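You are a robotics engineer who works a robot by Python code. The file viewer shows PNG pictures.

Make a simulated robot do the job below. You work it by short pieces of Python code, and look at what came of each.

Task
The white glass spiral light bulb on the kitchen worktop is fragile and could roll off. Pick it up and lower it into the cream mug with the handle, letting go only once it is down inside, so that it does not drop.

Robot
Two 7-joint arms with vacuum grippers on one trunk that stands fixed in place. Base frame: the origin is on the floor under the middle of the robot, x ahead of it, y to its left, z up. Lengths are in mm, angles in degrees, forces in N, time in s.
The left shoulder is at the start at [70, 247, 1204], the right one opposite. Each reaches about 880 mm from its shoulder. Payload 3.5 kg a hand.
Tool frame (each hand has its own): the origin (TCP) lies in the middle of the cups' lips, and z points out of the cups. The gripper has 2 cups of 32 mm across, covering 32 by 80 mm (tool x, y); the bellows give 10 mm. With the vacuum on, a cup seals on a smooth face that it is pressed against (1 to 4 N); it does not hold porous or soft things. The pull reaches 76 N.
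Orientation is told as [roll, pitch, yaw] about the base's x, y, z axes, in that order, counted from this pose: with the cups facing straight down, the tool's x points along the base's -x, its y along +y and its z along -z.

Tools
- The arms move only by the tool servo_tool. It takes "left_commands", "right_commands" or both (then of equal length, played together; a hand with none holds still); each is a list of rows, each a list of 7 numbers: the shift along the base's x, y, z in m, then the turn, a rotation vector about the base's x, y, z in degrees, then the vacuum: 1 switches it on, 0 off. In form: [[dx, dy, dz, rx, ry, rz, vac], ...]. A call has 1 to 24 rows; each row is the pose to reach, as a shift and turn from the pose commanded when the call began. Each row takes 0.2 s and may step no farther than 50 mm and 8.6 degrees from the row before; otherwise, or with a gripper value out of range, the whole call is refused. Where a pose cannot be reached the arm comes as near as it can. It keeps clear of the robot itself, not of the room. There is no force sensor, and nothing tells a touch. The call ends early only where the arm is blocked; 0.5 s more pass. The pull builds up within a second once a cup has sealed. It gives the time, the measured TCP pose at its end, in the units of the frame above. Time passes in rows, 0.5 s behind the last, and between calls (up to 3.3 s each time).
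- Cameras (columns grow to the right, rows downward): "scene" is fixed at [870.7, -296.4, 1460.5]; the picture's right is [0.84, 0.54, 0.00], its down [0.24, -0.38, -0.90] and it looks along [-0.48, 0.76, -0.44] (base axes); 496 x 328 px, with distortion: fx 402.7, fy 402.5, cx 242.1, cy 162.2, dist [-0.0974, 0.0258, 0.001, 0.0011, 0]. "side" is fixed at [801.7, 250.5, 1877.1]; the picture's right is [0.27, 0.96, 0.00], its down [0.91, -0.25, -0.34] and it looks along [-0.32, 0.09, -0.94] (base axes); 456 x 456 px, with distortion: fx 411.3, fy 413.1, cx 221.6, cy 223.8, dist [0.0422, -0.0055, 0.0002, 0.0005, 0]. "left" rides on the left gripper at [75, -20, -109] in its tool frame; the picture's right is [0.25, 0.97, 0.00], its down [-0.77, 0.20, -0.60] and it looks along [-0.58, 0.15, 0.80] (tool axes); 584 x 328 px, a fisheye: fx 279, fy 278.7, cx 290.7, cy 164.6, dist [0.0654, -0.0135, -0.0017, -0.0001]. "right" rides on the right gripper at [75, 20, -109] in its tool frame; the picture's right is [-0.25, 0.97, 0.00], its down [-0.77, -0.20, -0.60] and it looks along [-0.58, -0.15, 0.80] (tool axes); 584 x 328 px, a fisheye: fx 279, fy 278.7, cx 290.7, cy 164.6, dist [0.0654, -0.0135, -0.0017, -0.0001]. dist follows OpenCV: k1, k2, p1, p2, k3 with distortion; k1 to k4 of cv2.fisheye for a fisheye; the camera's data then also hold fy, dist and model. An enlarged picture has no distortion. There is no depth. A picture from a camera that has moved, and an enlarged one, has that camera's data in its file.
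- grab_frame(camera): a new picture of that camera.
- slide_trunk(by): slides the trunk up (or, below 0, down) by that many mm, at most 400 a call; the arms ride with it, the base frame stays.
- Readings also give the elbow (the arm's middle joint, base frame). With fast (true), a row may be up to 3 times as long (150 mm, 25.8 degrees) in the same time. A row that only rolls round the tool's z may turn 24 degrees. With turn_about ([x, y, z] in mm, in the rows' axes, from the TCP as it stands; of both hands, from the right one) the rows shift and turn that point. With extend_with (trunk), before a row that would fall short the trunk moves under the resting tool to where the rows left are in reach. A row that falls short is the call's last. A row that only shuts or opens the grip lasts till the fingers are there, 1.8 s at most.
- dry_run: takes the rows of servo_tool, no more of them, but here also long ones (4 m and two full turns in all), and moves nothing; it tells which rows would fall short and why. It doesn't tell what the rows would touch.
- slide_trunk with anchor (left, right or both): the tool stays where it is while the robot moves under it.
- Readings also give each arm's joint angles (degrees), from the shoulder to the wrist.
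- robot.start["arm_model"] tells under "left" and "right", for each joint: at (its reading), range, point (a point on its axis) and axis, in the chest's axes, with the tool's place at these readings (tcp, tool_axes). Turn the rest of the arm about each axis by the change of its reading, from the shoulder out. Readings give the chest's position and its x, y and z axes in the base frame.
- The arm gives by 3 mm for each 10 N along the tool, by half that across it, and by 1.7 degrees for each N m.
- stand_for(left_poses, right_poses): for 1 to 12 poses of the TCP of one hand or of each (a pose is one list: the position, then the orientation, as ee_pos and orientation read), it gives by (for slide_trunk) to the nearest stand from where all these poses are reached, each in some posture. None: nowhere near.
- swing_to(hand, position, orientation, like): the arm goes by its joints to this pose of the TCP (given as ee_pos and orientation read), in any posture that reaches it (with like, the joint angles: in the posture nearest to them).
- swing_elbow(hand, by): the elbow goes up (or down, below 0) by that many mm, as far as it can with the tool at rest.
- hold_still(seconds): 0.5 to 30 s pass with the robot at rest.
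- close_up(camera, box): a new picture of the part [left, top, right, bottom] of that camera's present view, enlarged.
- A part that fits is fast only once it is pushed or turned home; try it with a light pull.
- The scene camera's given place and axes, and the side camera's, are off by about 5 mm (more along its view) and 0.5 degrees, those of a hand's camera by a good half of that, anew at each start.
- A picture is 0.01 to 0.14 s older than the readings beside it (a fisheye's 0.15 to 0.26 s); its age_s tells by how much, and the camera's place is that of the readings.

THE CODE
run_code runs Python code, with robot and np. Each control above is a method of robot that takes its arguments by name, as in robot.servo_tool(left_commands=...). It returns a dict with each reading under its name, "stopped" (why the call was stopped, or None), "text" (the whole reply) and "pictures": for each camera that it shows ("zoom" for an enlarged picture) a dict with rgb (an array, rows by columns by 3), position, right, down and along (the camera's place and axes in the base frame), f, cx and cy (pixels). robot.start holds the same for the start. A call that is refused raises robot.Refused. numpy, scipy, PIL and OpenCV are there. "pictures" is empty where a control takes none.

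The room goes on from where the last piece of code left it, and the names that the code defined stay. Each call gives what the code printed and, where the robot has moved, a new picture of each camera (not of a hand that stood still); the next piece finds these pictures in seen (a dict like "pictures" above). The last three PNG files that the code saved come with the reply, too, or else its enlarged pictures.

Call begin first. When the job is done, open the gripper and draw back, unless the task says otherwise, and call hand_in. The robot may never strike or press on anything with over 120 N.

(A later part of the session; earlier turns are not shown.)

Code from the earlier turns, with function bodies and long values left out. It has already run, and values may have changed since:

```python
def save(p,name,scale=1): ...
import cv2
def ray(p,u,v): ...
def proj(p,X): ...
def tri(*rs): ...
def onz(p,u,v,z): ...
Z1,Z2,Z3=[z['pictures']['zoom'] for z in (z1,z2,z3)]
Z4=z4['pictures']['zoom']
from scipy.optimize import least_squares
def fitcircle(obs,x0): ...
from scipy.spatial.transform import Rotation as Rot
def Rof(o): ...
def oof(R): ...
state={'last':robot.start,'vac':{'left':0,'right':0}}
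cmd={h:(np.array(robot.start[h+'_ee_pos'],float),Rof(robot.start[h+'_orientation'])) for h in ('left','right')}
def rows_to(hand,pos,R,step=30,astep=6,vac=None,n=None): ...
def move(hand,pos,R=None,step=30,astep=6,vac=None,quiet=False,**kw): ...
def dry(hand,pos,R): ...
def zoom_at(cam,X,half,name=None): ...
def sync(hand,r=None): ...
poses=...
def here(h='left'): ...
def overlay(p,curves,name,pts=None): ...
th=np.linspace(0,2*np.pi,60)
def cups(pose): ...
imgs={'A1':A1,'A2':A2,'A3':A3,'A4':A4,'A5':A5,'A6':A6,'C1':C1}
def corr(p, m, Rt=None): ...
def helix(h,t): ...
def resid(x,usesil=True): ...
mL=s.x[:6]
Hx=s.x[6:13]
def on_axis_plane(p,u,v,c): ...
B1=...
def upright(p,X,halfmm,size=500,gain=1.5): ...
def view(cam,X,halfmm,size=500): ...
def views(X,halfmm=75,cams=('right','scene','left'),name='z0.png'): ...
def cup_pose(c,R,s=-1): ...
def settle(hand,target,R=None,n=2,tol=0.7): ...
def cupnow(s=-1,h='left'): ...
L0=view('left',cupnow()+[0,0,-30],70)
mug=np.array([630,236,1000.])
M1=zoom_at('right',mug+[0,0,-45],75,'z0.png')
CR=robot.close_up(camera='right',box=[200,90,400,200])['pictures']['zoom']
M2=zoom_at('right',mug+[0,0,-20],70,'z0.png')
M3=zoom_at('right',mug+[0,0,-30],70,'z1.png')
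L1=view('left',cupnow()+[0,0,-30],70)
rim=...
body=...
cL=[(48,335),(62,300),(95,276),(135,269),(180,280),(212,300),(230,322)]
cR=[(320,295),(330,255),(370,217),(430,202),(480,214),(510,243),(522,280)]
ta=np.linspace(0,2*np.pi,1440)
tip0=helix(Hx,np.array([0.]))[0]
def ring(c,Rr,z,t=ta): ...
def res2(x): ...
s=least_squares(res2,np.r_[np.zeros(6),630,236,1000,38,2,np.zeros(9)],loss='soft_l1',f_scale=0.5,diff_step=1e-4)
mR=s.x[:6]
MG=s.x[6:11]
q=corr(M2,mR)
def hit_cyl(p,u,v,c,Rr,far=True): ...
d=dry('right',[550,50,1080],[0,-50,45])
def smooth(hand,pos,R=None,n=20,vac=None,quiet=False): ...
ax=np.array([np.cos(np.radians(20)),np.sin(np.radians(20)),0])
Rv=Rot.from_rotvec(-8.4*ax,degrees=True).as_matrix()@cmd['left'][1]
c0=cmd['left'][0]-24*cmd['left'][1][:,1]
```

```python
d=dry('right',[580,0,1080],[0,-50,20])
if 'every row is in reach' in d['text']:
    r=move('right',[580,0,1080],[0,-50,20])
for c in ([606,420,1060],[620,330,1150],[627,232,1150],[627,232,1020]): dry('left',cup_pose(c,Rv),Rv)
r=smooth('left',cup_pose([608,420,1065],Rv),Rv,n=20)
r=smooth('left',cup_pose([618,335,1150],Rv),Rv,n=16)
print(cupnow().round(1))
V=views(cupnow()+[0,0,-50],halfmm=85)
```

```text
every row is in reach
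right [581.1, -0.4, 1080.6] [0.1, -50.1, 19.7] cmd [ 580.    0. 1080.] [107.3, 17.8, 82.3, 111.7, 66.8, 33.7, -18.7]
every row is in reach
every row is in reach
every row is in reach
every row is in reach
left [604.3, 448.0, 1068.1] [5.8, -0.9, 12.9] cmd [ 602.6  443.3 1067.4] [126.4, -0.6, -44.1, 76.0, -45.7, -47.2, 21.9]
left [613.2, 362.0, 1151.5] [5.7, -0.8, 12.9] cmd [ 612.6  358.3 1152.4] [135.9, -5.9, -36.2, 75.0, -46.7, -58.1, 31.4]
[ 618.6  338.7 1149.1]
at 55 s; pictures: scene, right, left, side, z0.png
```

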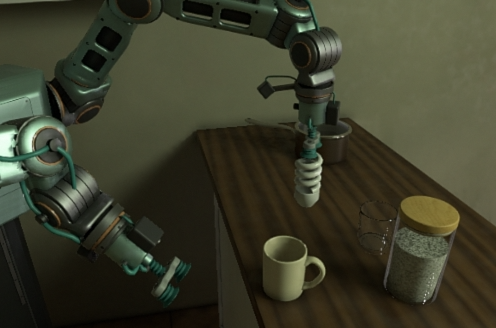

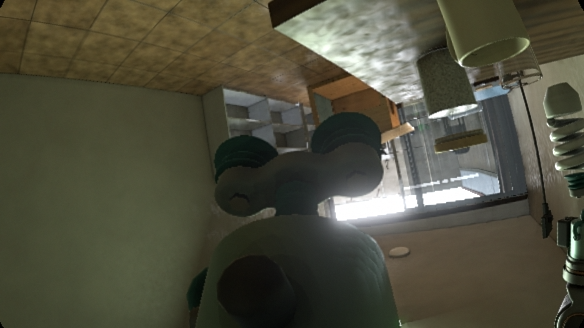

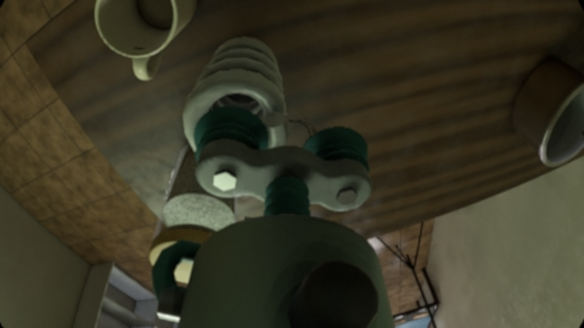

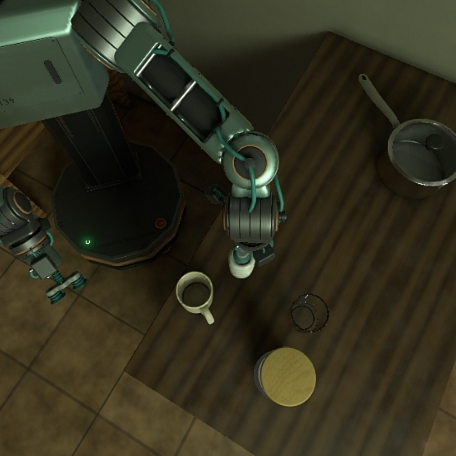

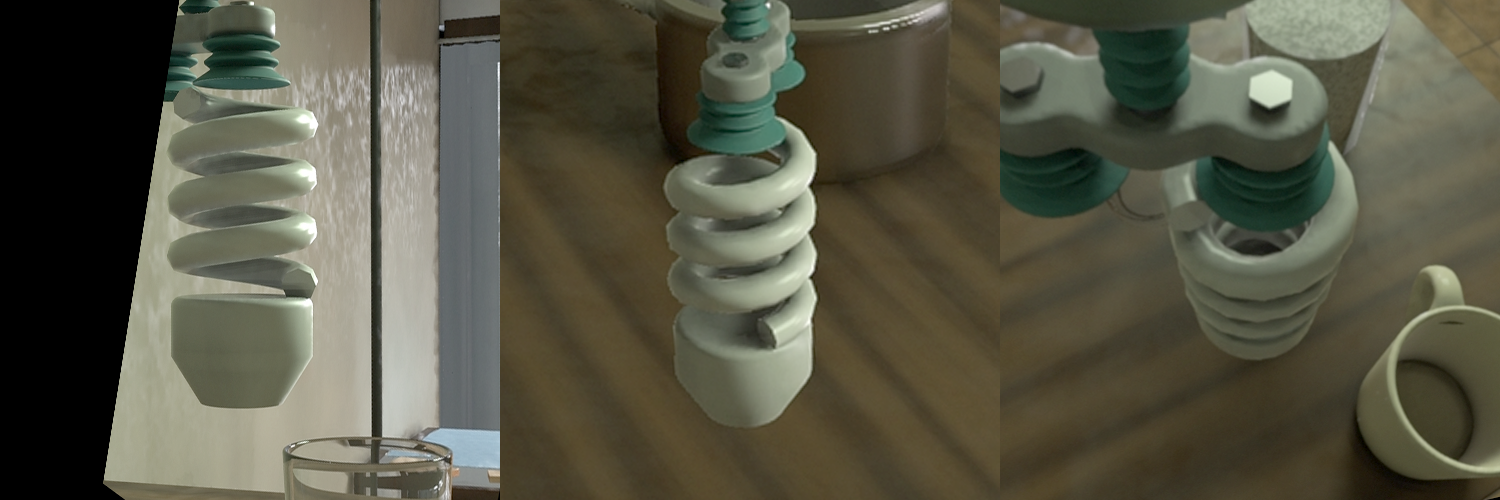

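```python
N1=zoom_at('left',[627,232,985],70,'z1.png')
overlay(corr(N1,mL),[(ring(MG,MG[3],MG[2],th),(255,0,0)),(ring(MG,MG[3]-MG[4],915,th),(255,255,0))],'z1.png')
r=smooth('left',cup_pose([627,230,1145],Rv),Rv,n=14)
r=robot.hold_still(seconds=0.7); state['last']=r
print(cupnow().round(1))
V=views([627,232,1035],halfmm=110)
```

```text
left [622.9, 254.9, 1148.9] [5.7, -0.8, 12.9] cmd [ 621.6  253.3 1147.4] [137.4, -12.7, -26.1, 75.4, -43.8, -59.5, 40.7]
[ 628.3  231.7 1146.5]
at 59 s; pictures: scene, left, side, z1.png, z0.png
```

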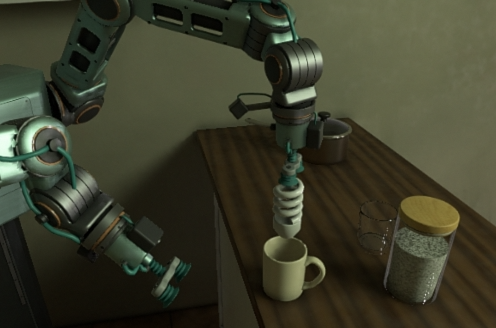

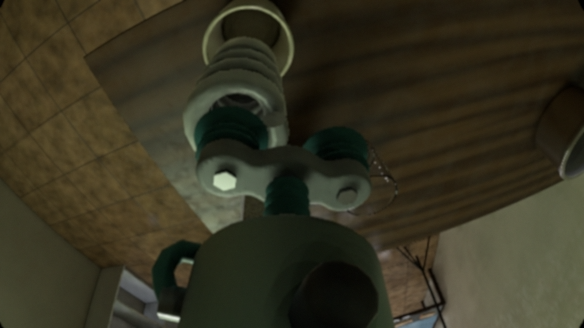

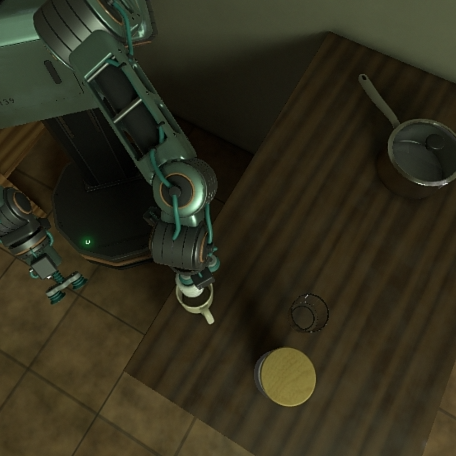

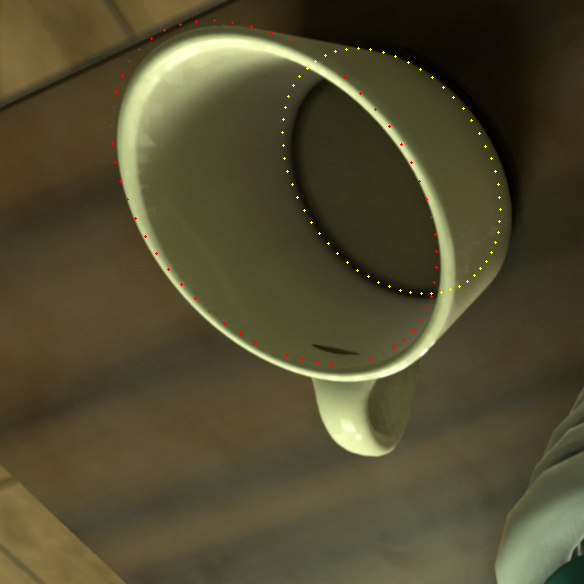

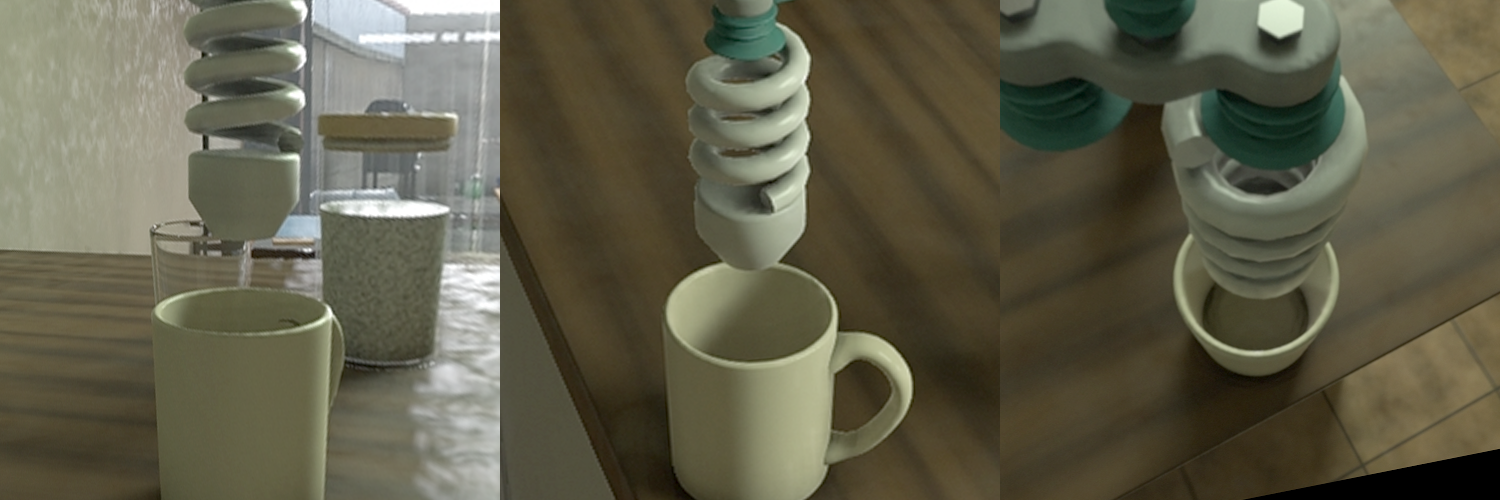

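```python
r=smooth('left',cmd['left'][0]+[0,0,-55],n=14)
print(cupnow().round(1))
V=views([627,232,1025],halfmm=90,name='z1.png')
r=smooth('left',cmd['left'][0]+[0,0,-48],n=14)
print(cupnow().round(1))
V=views([627,232,1015],halfmm=70)
def lz(): return robot.close_up(camera='left',box=[170,20,390,240])['pictures']['zoom']
ref=lz()
```

```text
left [622.1, 257.2, 1092.6] [5.7, -0.8, 12.9] cmd [ 621.6  253.3 1092.4] [133.3, -14.9, -27.5, 79.3, -41.2, -52.3, 37.9]
[ 627.5  233.9 1090.2]
left [621.2, 254.6, 1044.9] [5.7, -0.9, 12.9] cmd [ 621.6  253.3 1044.4] [129.2, -16.2, -28.1, 81.3, -38.9, -46.5, 36.3]
[ 626.6  231.3 1042.5]
at 66 s; pictures: scene, left, side, z1.png, z0.png
```

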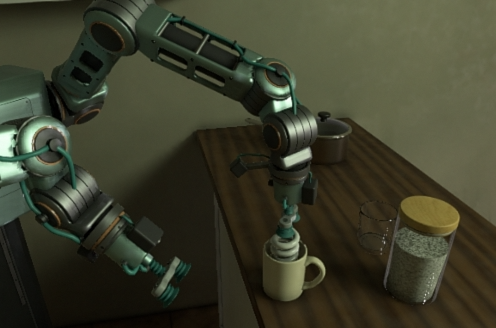

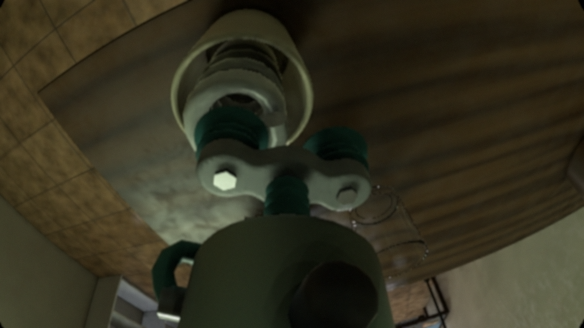

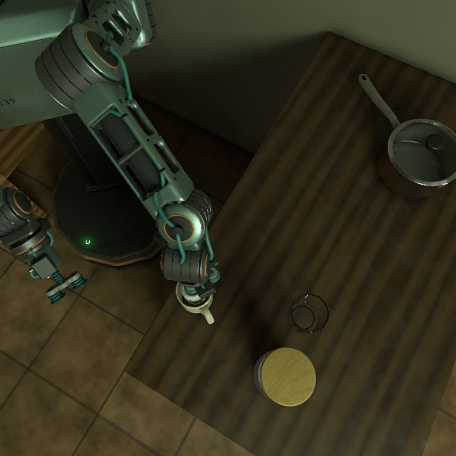

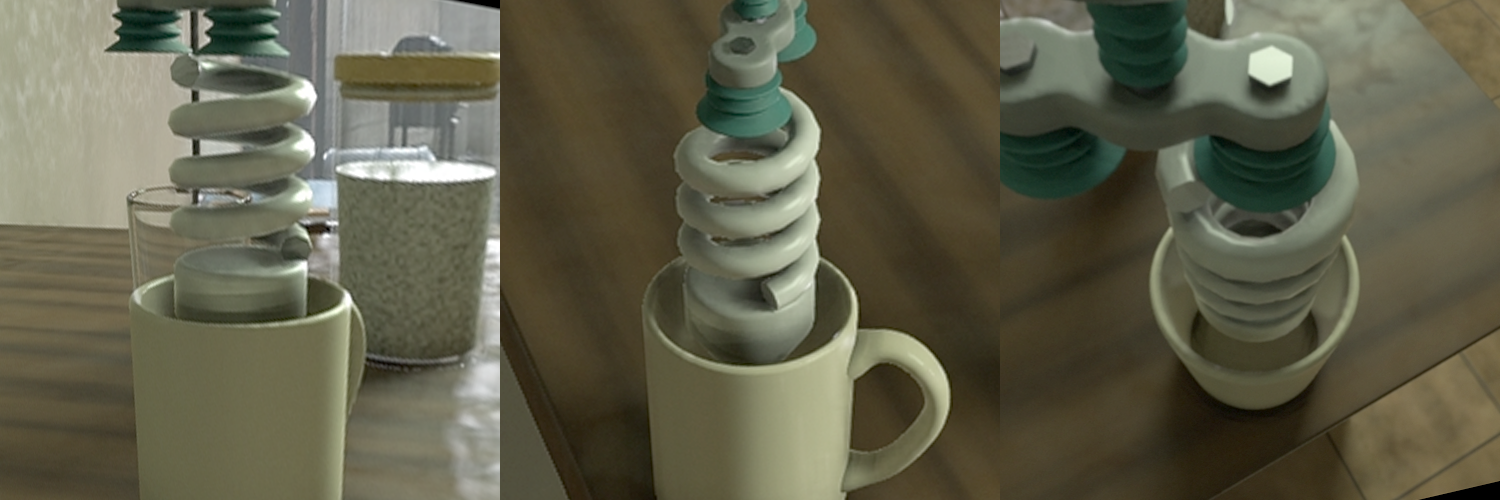

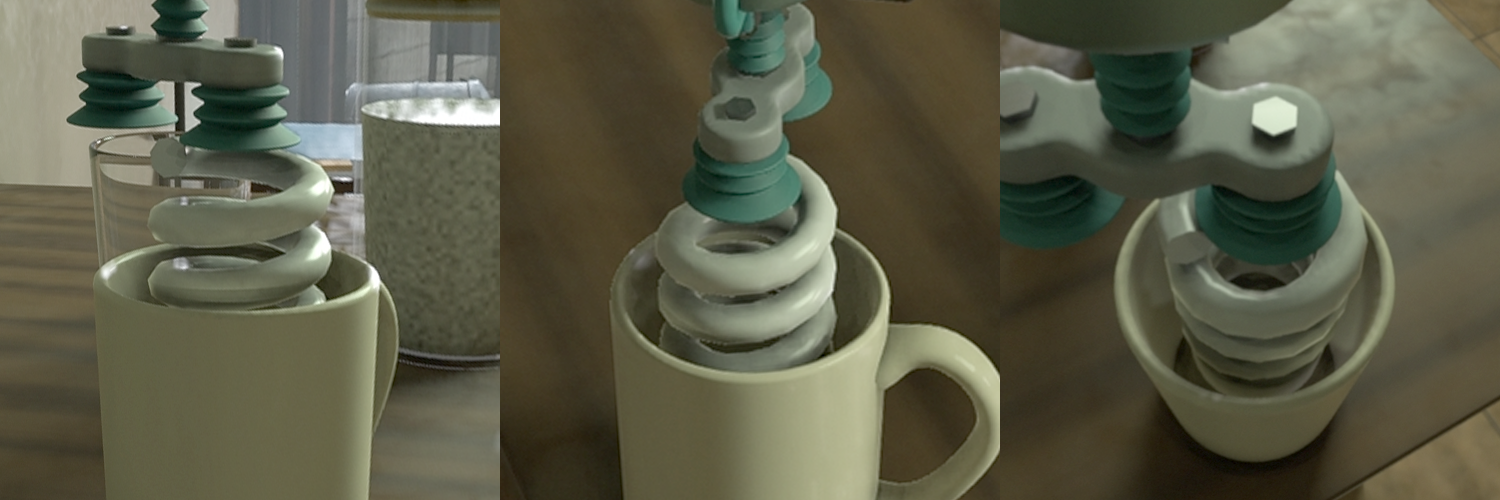

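```python
def gray(p): return cv2.cvtColor(np.asarray(p['rgb']).astype(np.uint8),cv2.COLOR_RGB2GRAY).astype(np.float32)
def track(a,b,box,m=30):
    x0,y0,x1,y1=box; T=gray(a)[y0:y1,x0:x1]; X0,Y0=max(0,x0-m),max(0,y0-m)
    I=gray(b)[Y0:y1+m,X0:x1+m]; c=cv2.matchTemplate(I,T,cv2.TM_CCOEFF_NORMED)
    j,i=np.unravel_index(c.argmax(),c.shape)
    def sub(l,c0,r_): return 0.5*(l-r_)/(l-2*c0+r_)
    di=sub(*c[j,i-1:i+2]) if 0<i<c.shape[1]-1 else 0; dj=sub(*c[j-1:j+2,i]) if 0<j<c.shape[0]-1 else 0
    return np.array([X0+i+di-x0,Y0+j+dj-y0]),float(c.max())
def lpix(u,v):
    p=robot.start['pictures']['left']; o,d=ray(p,u,v)
    c=np.array([d@p['right'],d@p['down'],d@p['along']]); return (int(ref['cx']+ref['f']*c[0]/c[2]),int(ref['cy']+ref['f']*c[1]/c[2]))
b1=lpix(224,180); b2=lpix(346,195); b3=lpix(272,120)
bx=lambda c,h:(c[0]-h,c[1]-h,c[0]+h,c[1]+h)
print(b1,b2,b3,ref['f'])
prevR=view('right',[627,232,1015],70); tot=0; ybox=np.array([190,90,295,150])
log=[]
def probe():
    global prevR,tot,ybox
    z=lz(); R_=view('right',[627,232,1015],70)
    d,cf=track(prevR,R_,tuple(ybox),40); tot+=d[1]*0.28; ybox=ybox+np.round([d[0],d[1],d[0],d[1]]).astype(int); prevR=R_
    t1,t2,t3=[track(ref,z,bx(b,h))[0].round(1) for b,h in ((b1,38),(b2,32),(b3,28))]
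    print('cup',cupnow().round(1),state['last']['left_orientation'],'cmdz',cmd['left'][0][2].round(1),'| cup seen down',round(tot,1),round(cf,2),'| bolts',t1,t2,'tip',t3)
    return t1,t2,t3,z,R_
for dz in (6,4,2,2,2,2,2,2,2,2):
    move('left',cmd['left'][0]+[0,0,-dz],step=1,quiet=True)
    t1,t2,t3,z,R_=probe()
    if np.linalg.norm(t1)>3.5: break
V=views([627,232,1015],halfmm=70)
save(np.hstack([ref['rgb'],z['rgb']]),'z1.png')
```

```text
(164, 427) (454, 462) (278, 285) 652.3
cup [ 627.8  233.2 1036.7] [5.7, -0.9, 12.9] cmdz 1038.4 | cup seen down 5.9 0.94 | bolts [ 0.  -0.1] [-0. -0.] tip [ 0.1 -0. ]
cup [ 629.5  233.1 1032.1] [5.7, -0.8, 12.9] cmdz 1034.4 | cup seen down 10.1 0.95 | bolts [ 0.1 -0.2] [-0.1 -0.2] tip [ 0.1 -0.1]
cup [ 629.4  232.4 1030.2] [5.7, -0.8, 12.9] cmdz 1032.4 | cup seen down 12.7 0.98 | bolts [ 0.1 -0.3] [-0.2 -0.2] tip [ 0.1 -0.1]
cup [ 629.4  232.  1027.2] [5.7, -0.8, 12.9] cmdz 1030.4 | cup seen down 14.6 0.96 | bolts [ 0.1 -0.4] [-0.2 -0.2] tip [ 0.2 -0.1]
cup [ 629.1  231.9 1025.6] [5.7, -0.8, 12.9] cmdz 1028.4 | cup seen down 16.6 0.94 | bolts [ 0.1 -0.4] [-0.2 -0.3] tip [ 0.2 -0.1]
cup [ 628.3  233.1 1023.7] [5.7, -0.9, 12.9] cmdz 1026.4 | cup seen down 18.8 0.93 | bolts [ 0.1 -0.5] [-0.3 -0.3] tip [ 0.3 -0.1]
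cup [ 628.5  232.9 1023.5] [5.7, -0.9, 12.9] cmdz 1024.4 | cup seen down 19.0 0.98 | bolts [ 0.  -0.5] [-0.3 -0.3] tip [ 0.2 -0.1]
cup [ 628.3  232.9 1023.3] [5.7, -0.9, 12.8] cmdz 1022.4 | cup seen down 18.7 0.99 | bolts [-0.1 -0. ] [0.  0.1] tip [0.2 0.3]
cup [ 627.   232.7 1023.5] [5.4, -1.0, 12.9] cmdz 1020.4 | cup seen down 18.9 0.99 | bolts [-0.5  1.4] [0.2 1.7] tip [0.1 1.4]
cup [ 627.8  233.  1022.3] [5.4, -1.1, 12.9] cmdz 1018.4 | cup seen down 19.3 0.99 | bolts [-1.   3.7] [0.7 3.6] tip [-0.   2.8]
at 74 s; pictures: scene, left, side, z0.png, z1.png
```

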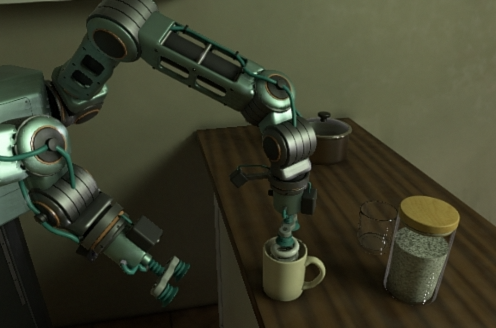

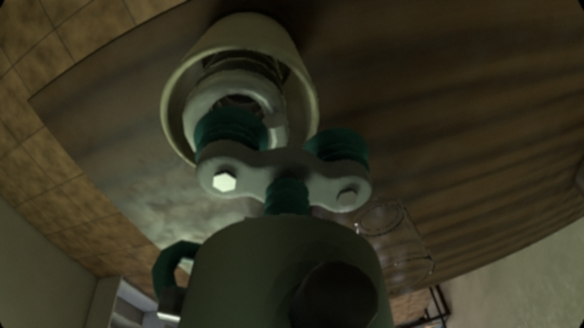

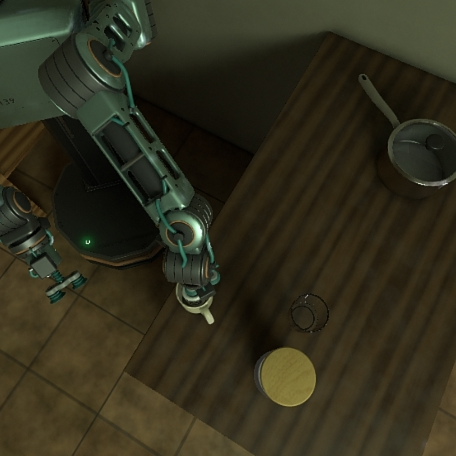

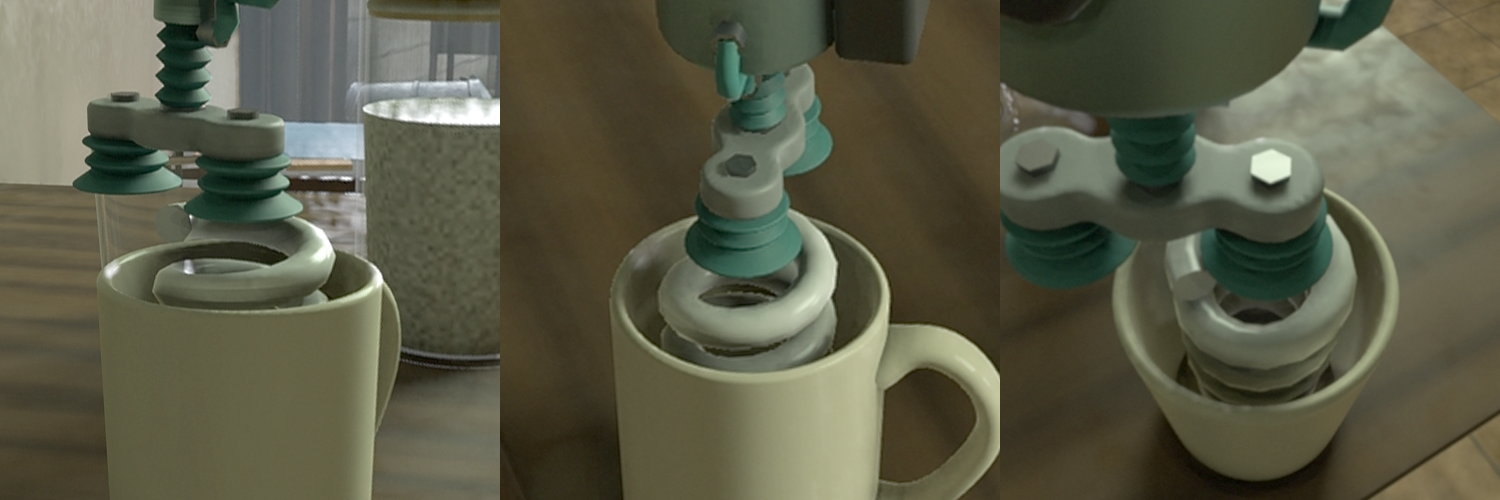

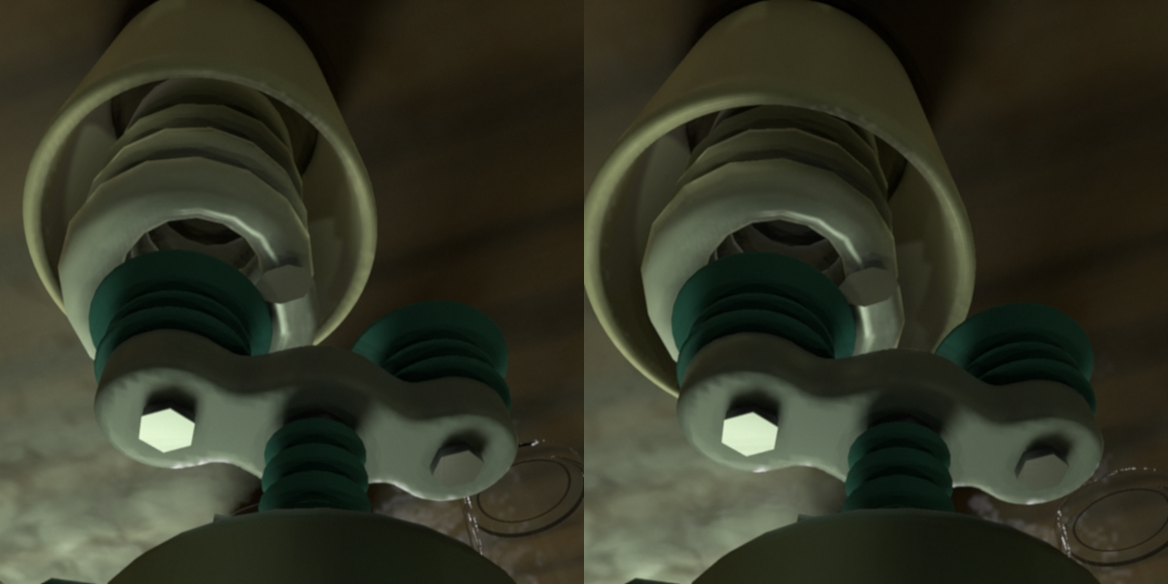

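```python
move('left',cmd['left'][0]+[0,0,4],step=1,quiet=True)
_=probe()
if abs(tot-19)<0.8:
    r=robot.servo_tool(left_commands=[[0,0,0,0,0,0,0]]*5); state['last']=r; state['vac']['left']=0
    r=robot.hold_still(seconds=1.0); state['last']=r
    print('released'); _=probe()
V=views([627,232,1015],halfmm=70)
```

```text
cup [ 626.6  232.6 1021.9] [5.8, -0.9, 12.9] cmdz 1022.4 | cup seen down 18.4 0.99 | bolts [-2.2  7.4] [1.7 7. ] tip [-0.3  4.9]
released
cup [ 628.5  231.9 1019.9] [5.8, -0.9, 12.9] cmdz 1022.4 | cup seen down 18.1 0.98 | bolts [-3.3 16.4] [ 3.1 11.6] tip [-2.3  7.8]
at 78 s; pictures: scene, left, side, z0.png
```

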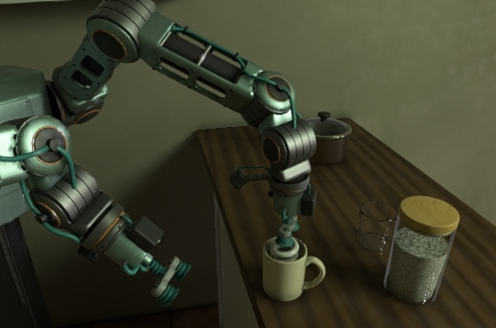

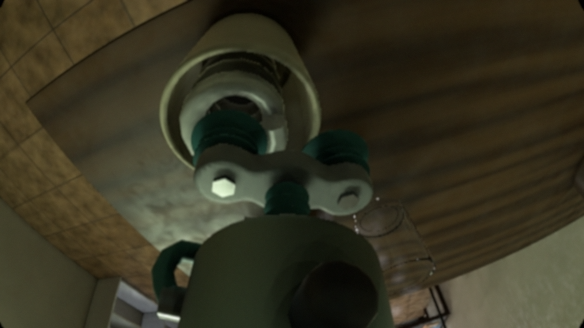

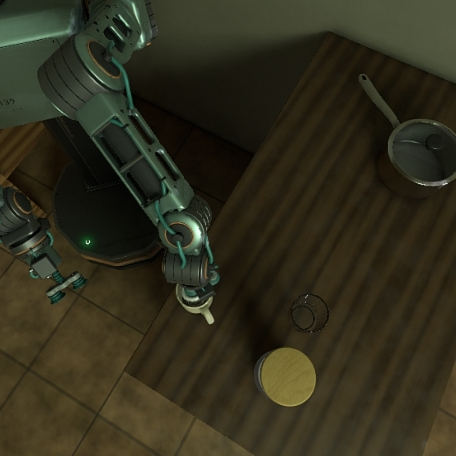

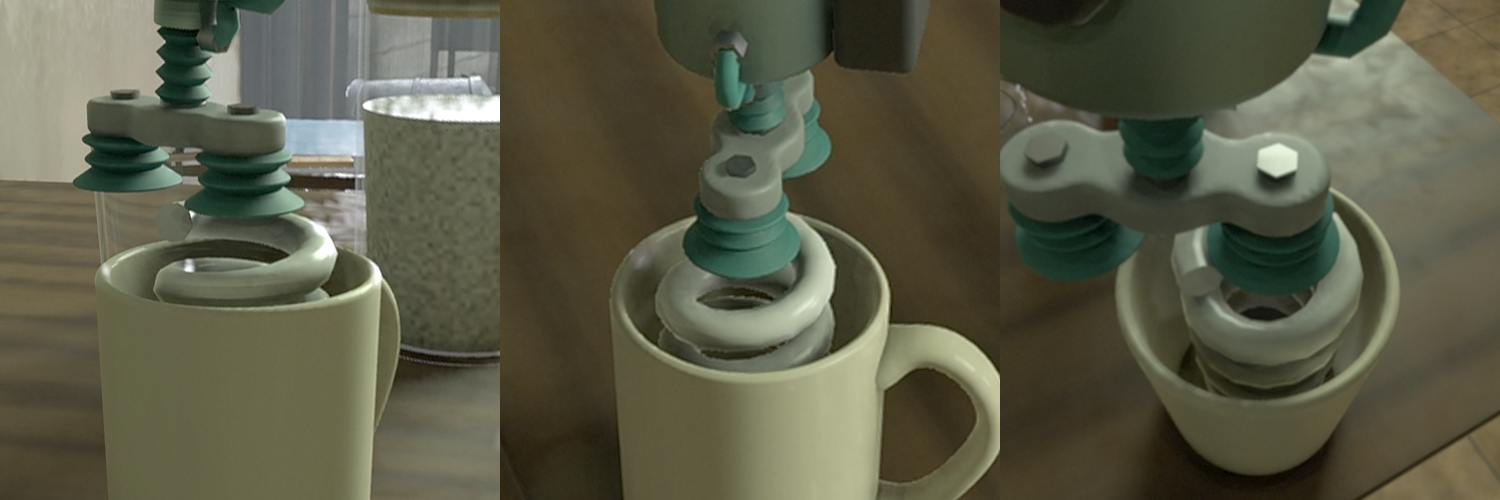

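```python
r=move('left',cmd['left'][0]+[0,0,16],step=1,vac=0)
V=views([627,232,1015],halfmm=70)
```

```text
left [622.1, 257.2, 1038.1] [5.8, -0.8, 12.9] cmd [ 621.6  253.3 1038.4] [128.7, -16.2, -27.8, 81.7, -38.0, -45.8, 35.9]
at 82 s; pictures: scene, left, side, z0.png
```

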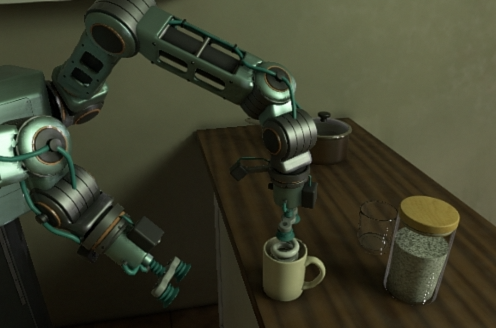

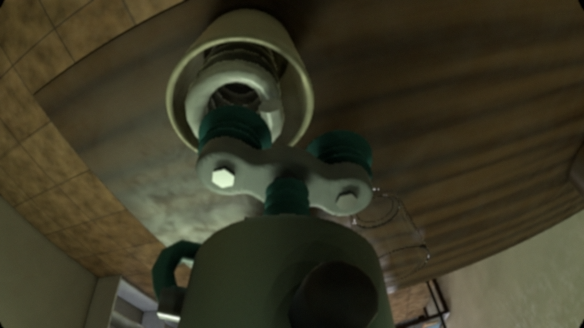

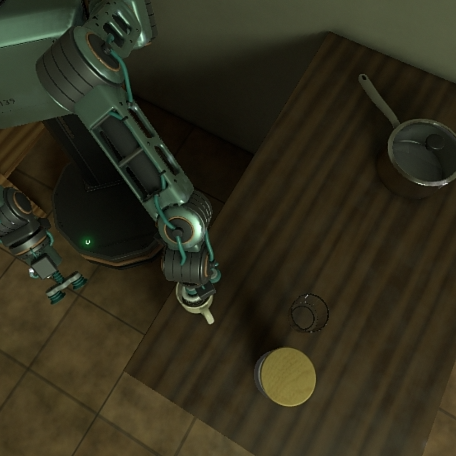

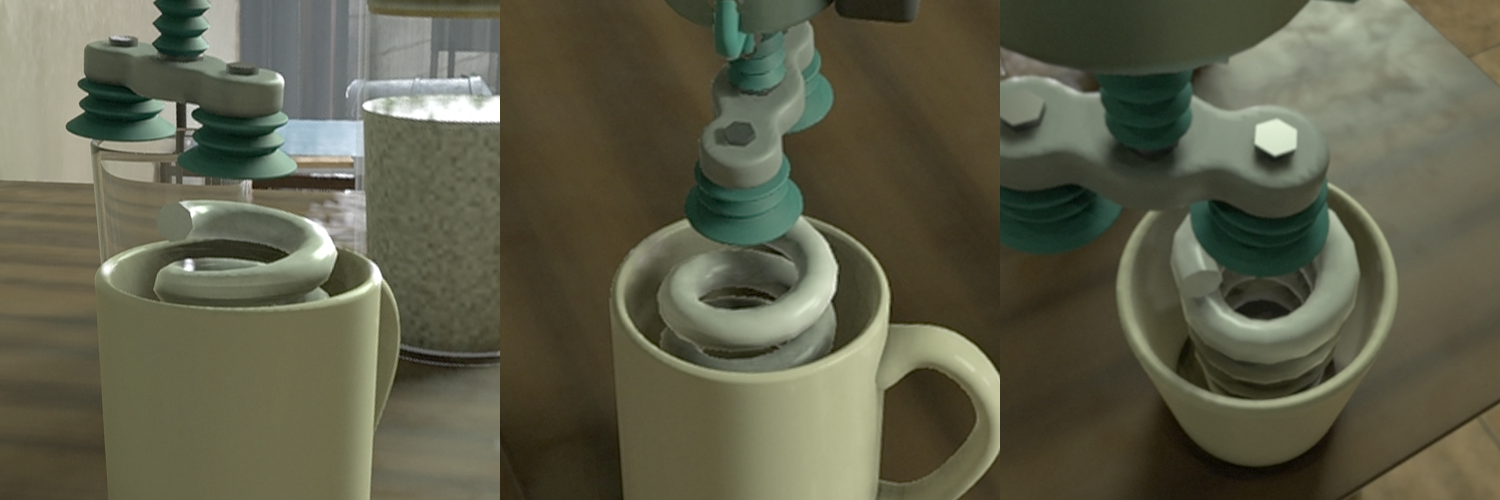

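```python
r=smooth('left',cmd['left'][0]+[0,0,130],n=12)
d=dry('left',[450,450,1260],[0,0,0])
if 'every row is in reach' in d['text']: r=move('left',[450,450,1260],[0,0,0])
d=dry('right',[480,-60,1200],[0,-25,15])
if 'every row is in reach' in d['text']: r=move('right',[480,-60,1200],[0,-25,15])
r=robot.hold_still(seconds=2.0)
a=robot.close_up(camera='scene',box=[245,220,345,320])['pictures']['zoom']
b=robot.close_up(camera='side',box=[160,260,230,330])['pictures']['zoom']
save(np.hstack([Z3['rgb'],a['rgb']]),'z0.png'); save(np.hstack([Z4['rgb'],b['rgb']]),'z1.png')
```

```text
left [622.6, 255.4, 1168.4] [5.8, -0.9, 12.9] cmd [ 621.6  253.3 1168.4] [139.7, -11.2, -23.4, 74.4, -41.3, -63.1, 39.5]
every row is in reach
left [449.2, 451.8, 1261.0] [-0.2, -0.2, 0.1] cmd [ 450.  450. 1260.] [156.4, -3.9, -54.4, 94.1, -56.1, -63.9, 1.8]
every row is in reach
right [481.0, -60.2, 1198.2] [0.2, -25.2, 15.1] cmd [ 480.  -60. 1200.] [139.2, 20.7, 76.8, 115.1, 69.4, -18.6, -7.4]
at 91 s; pictures: scene, right, left, side, z0.png, z1.png
```

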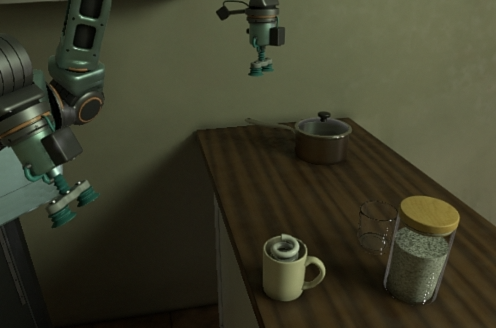

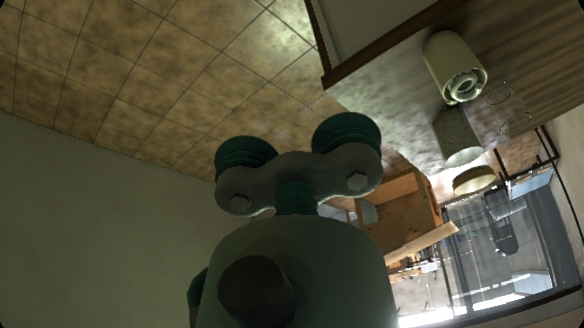

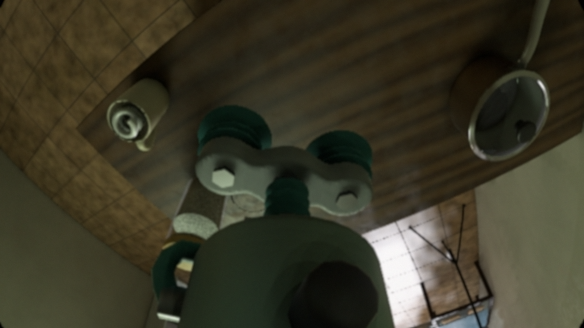

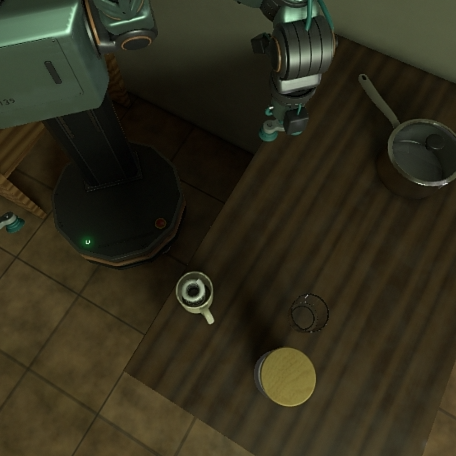

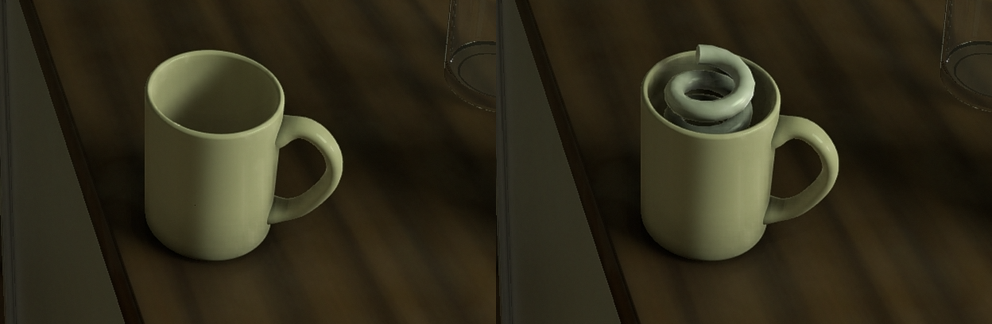

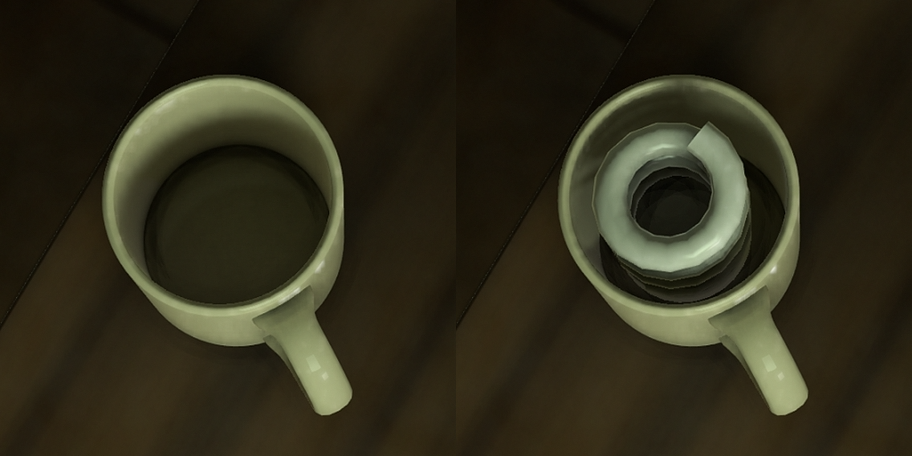

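Request:
hand_in()

```text
Handed in.
```

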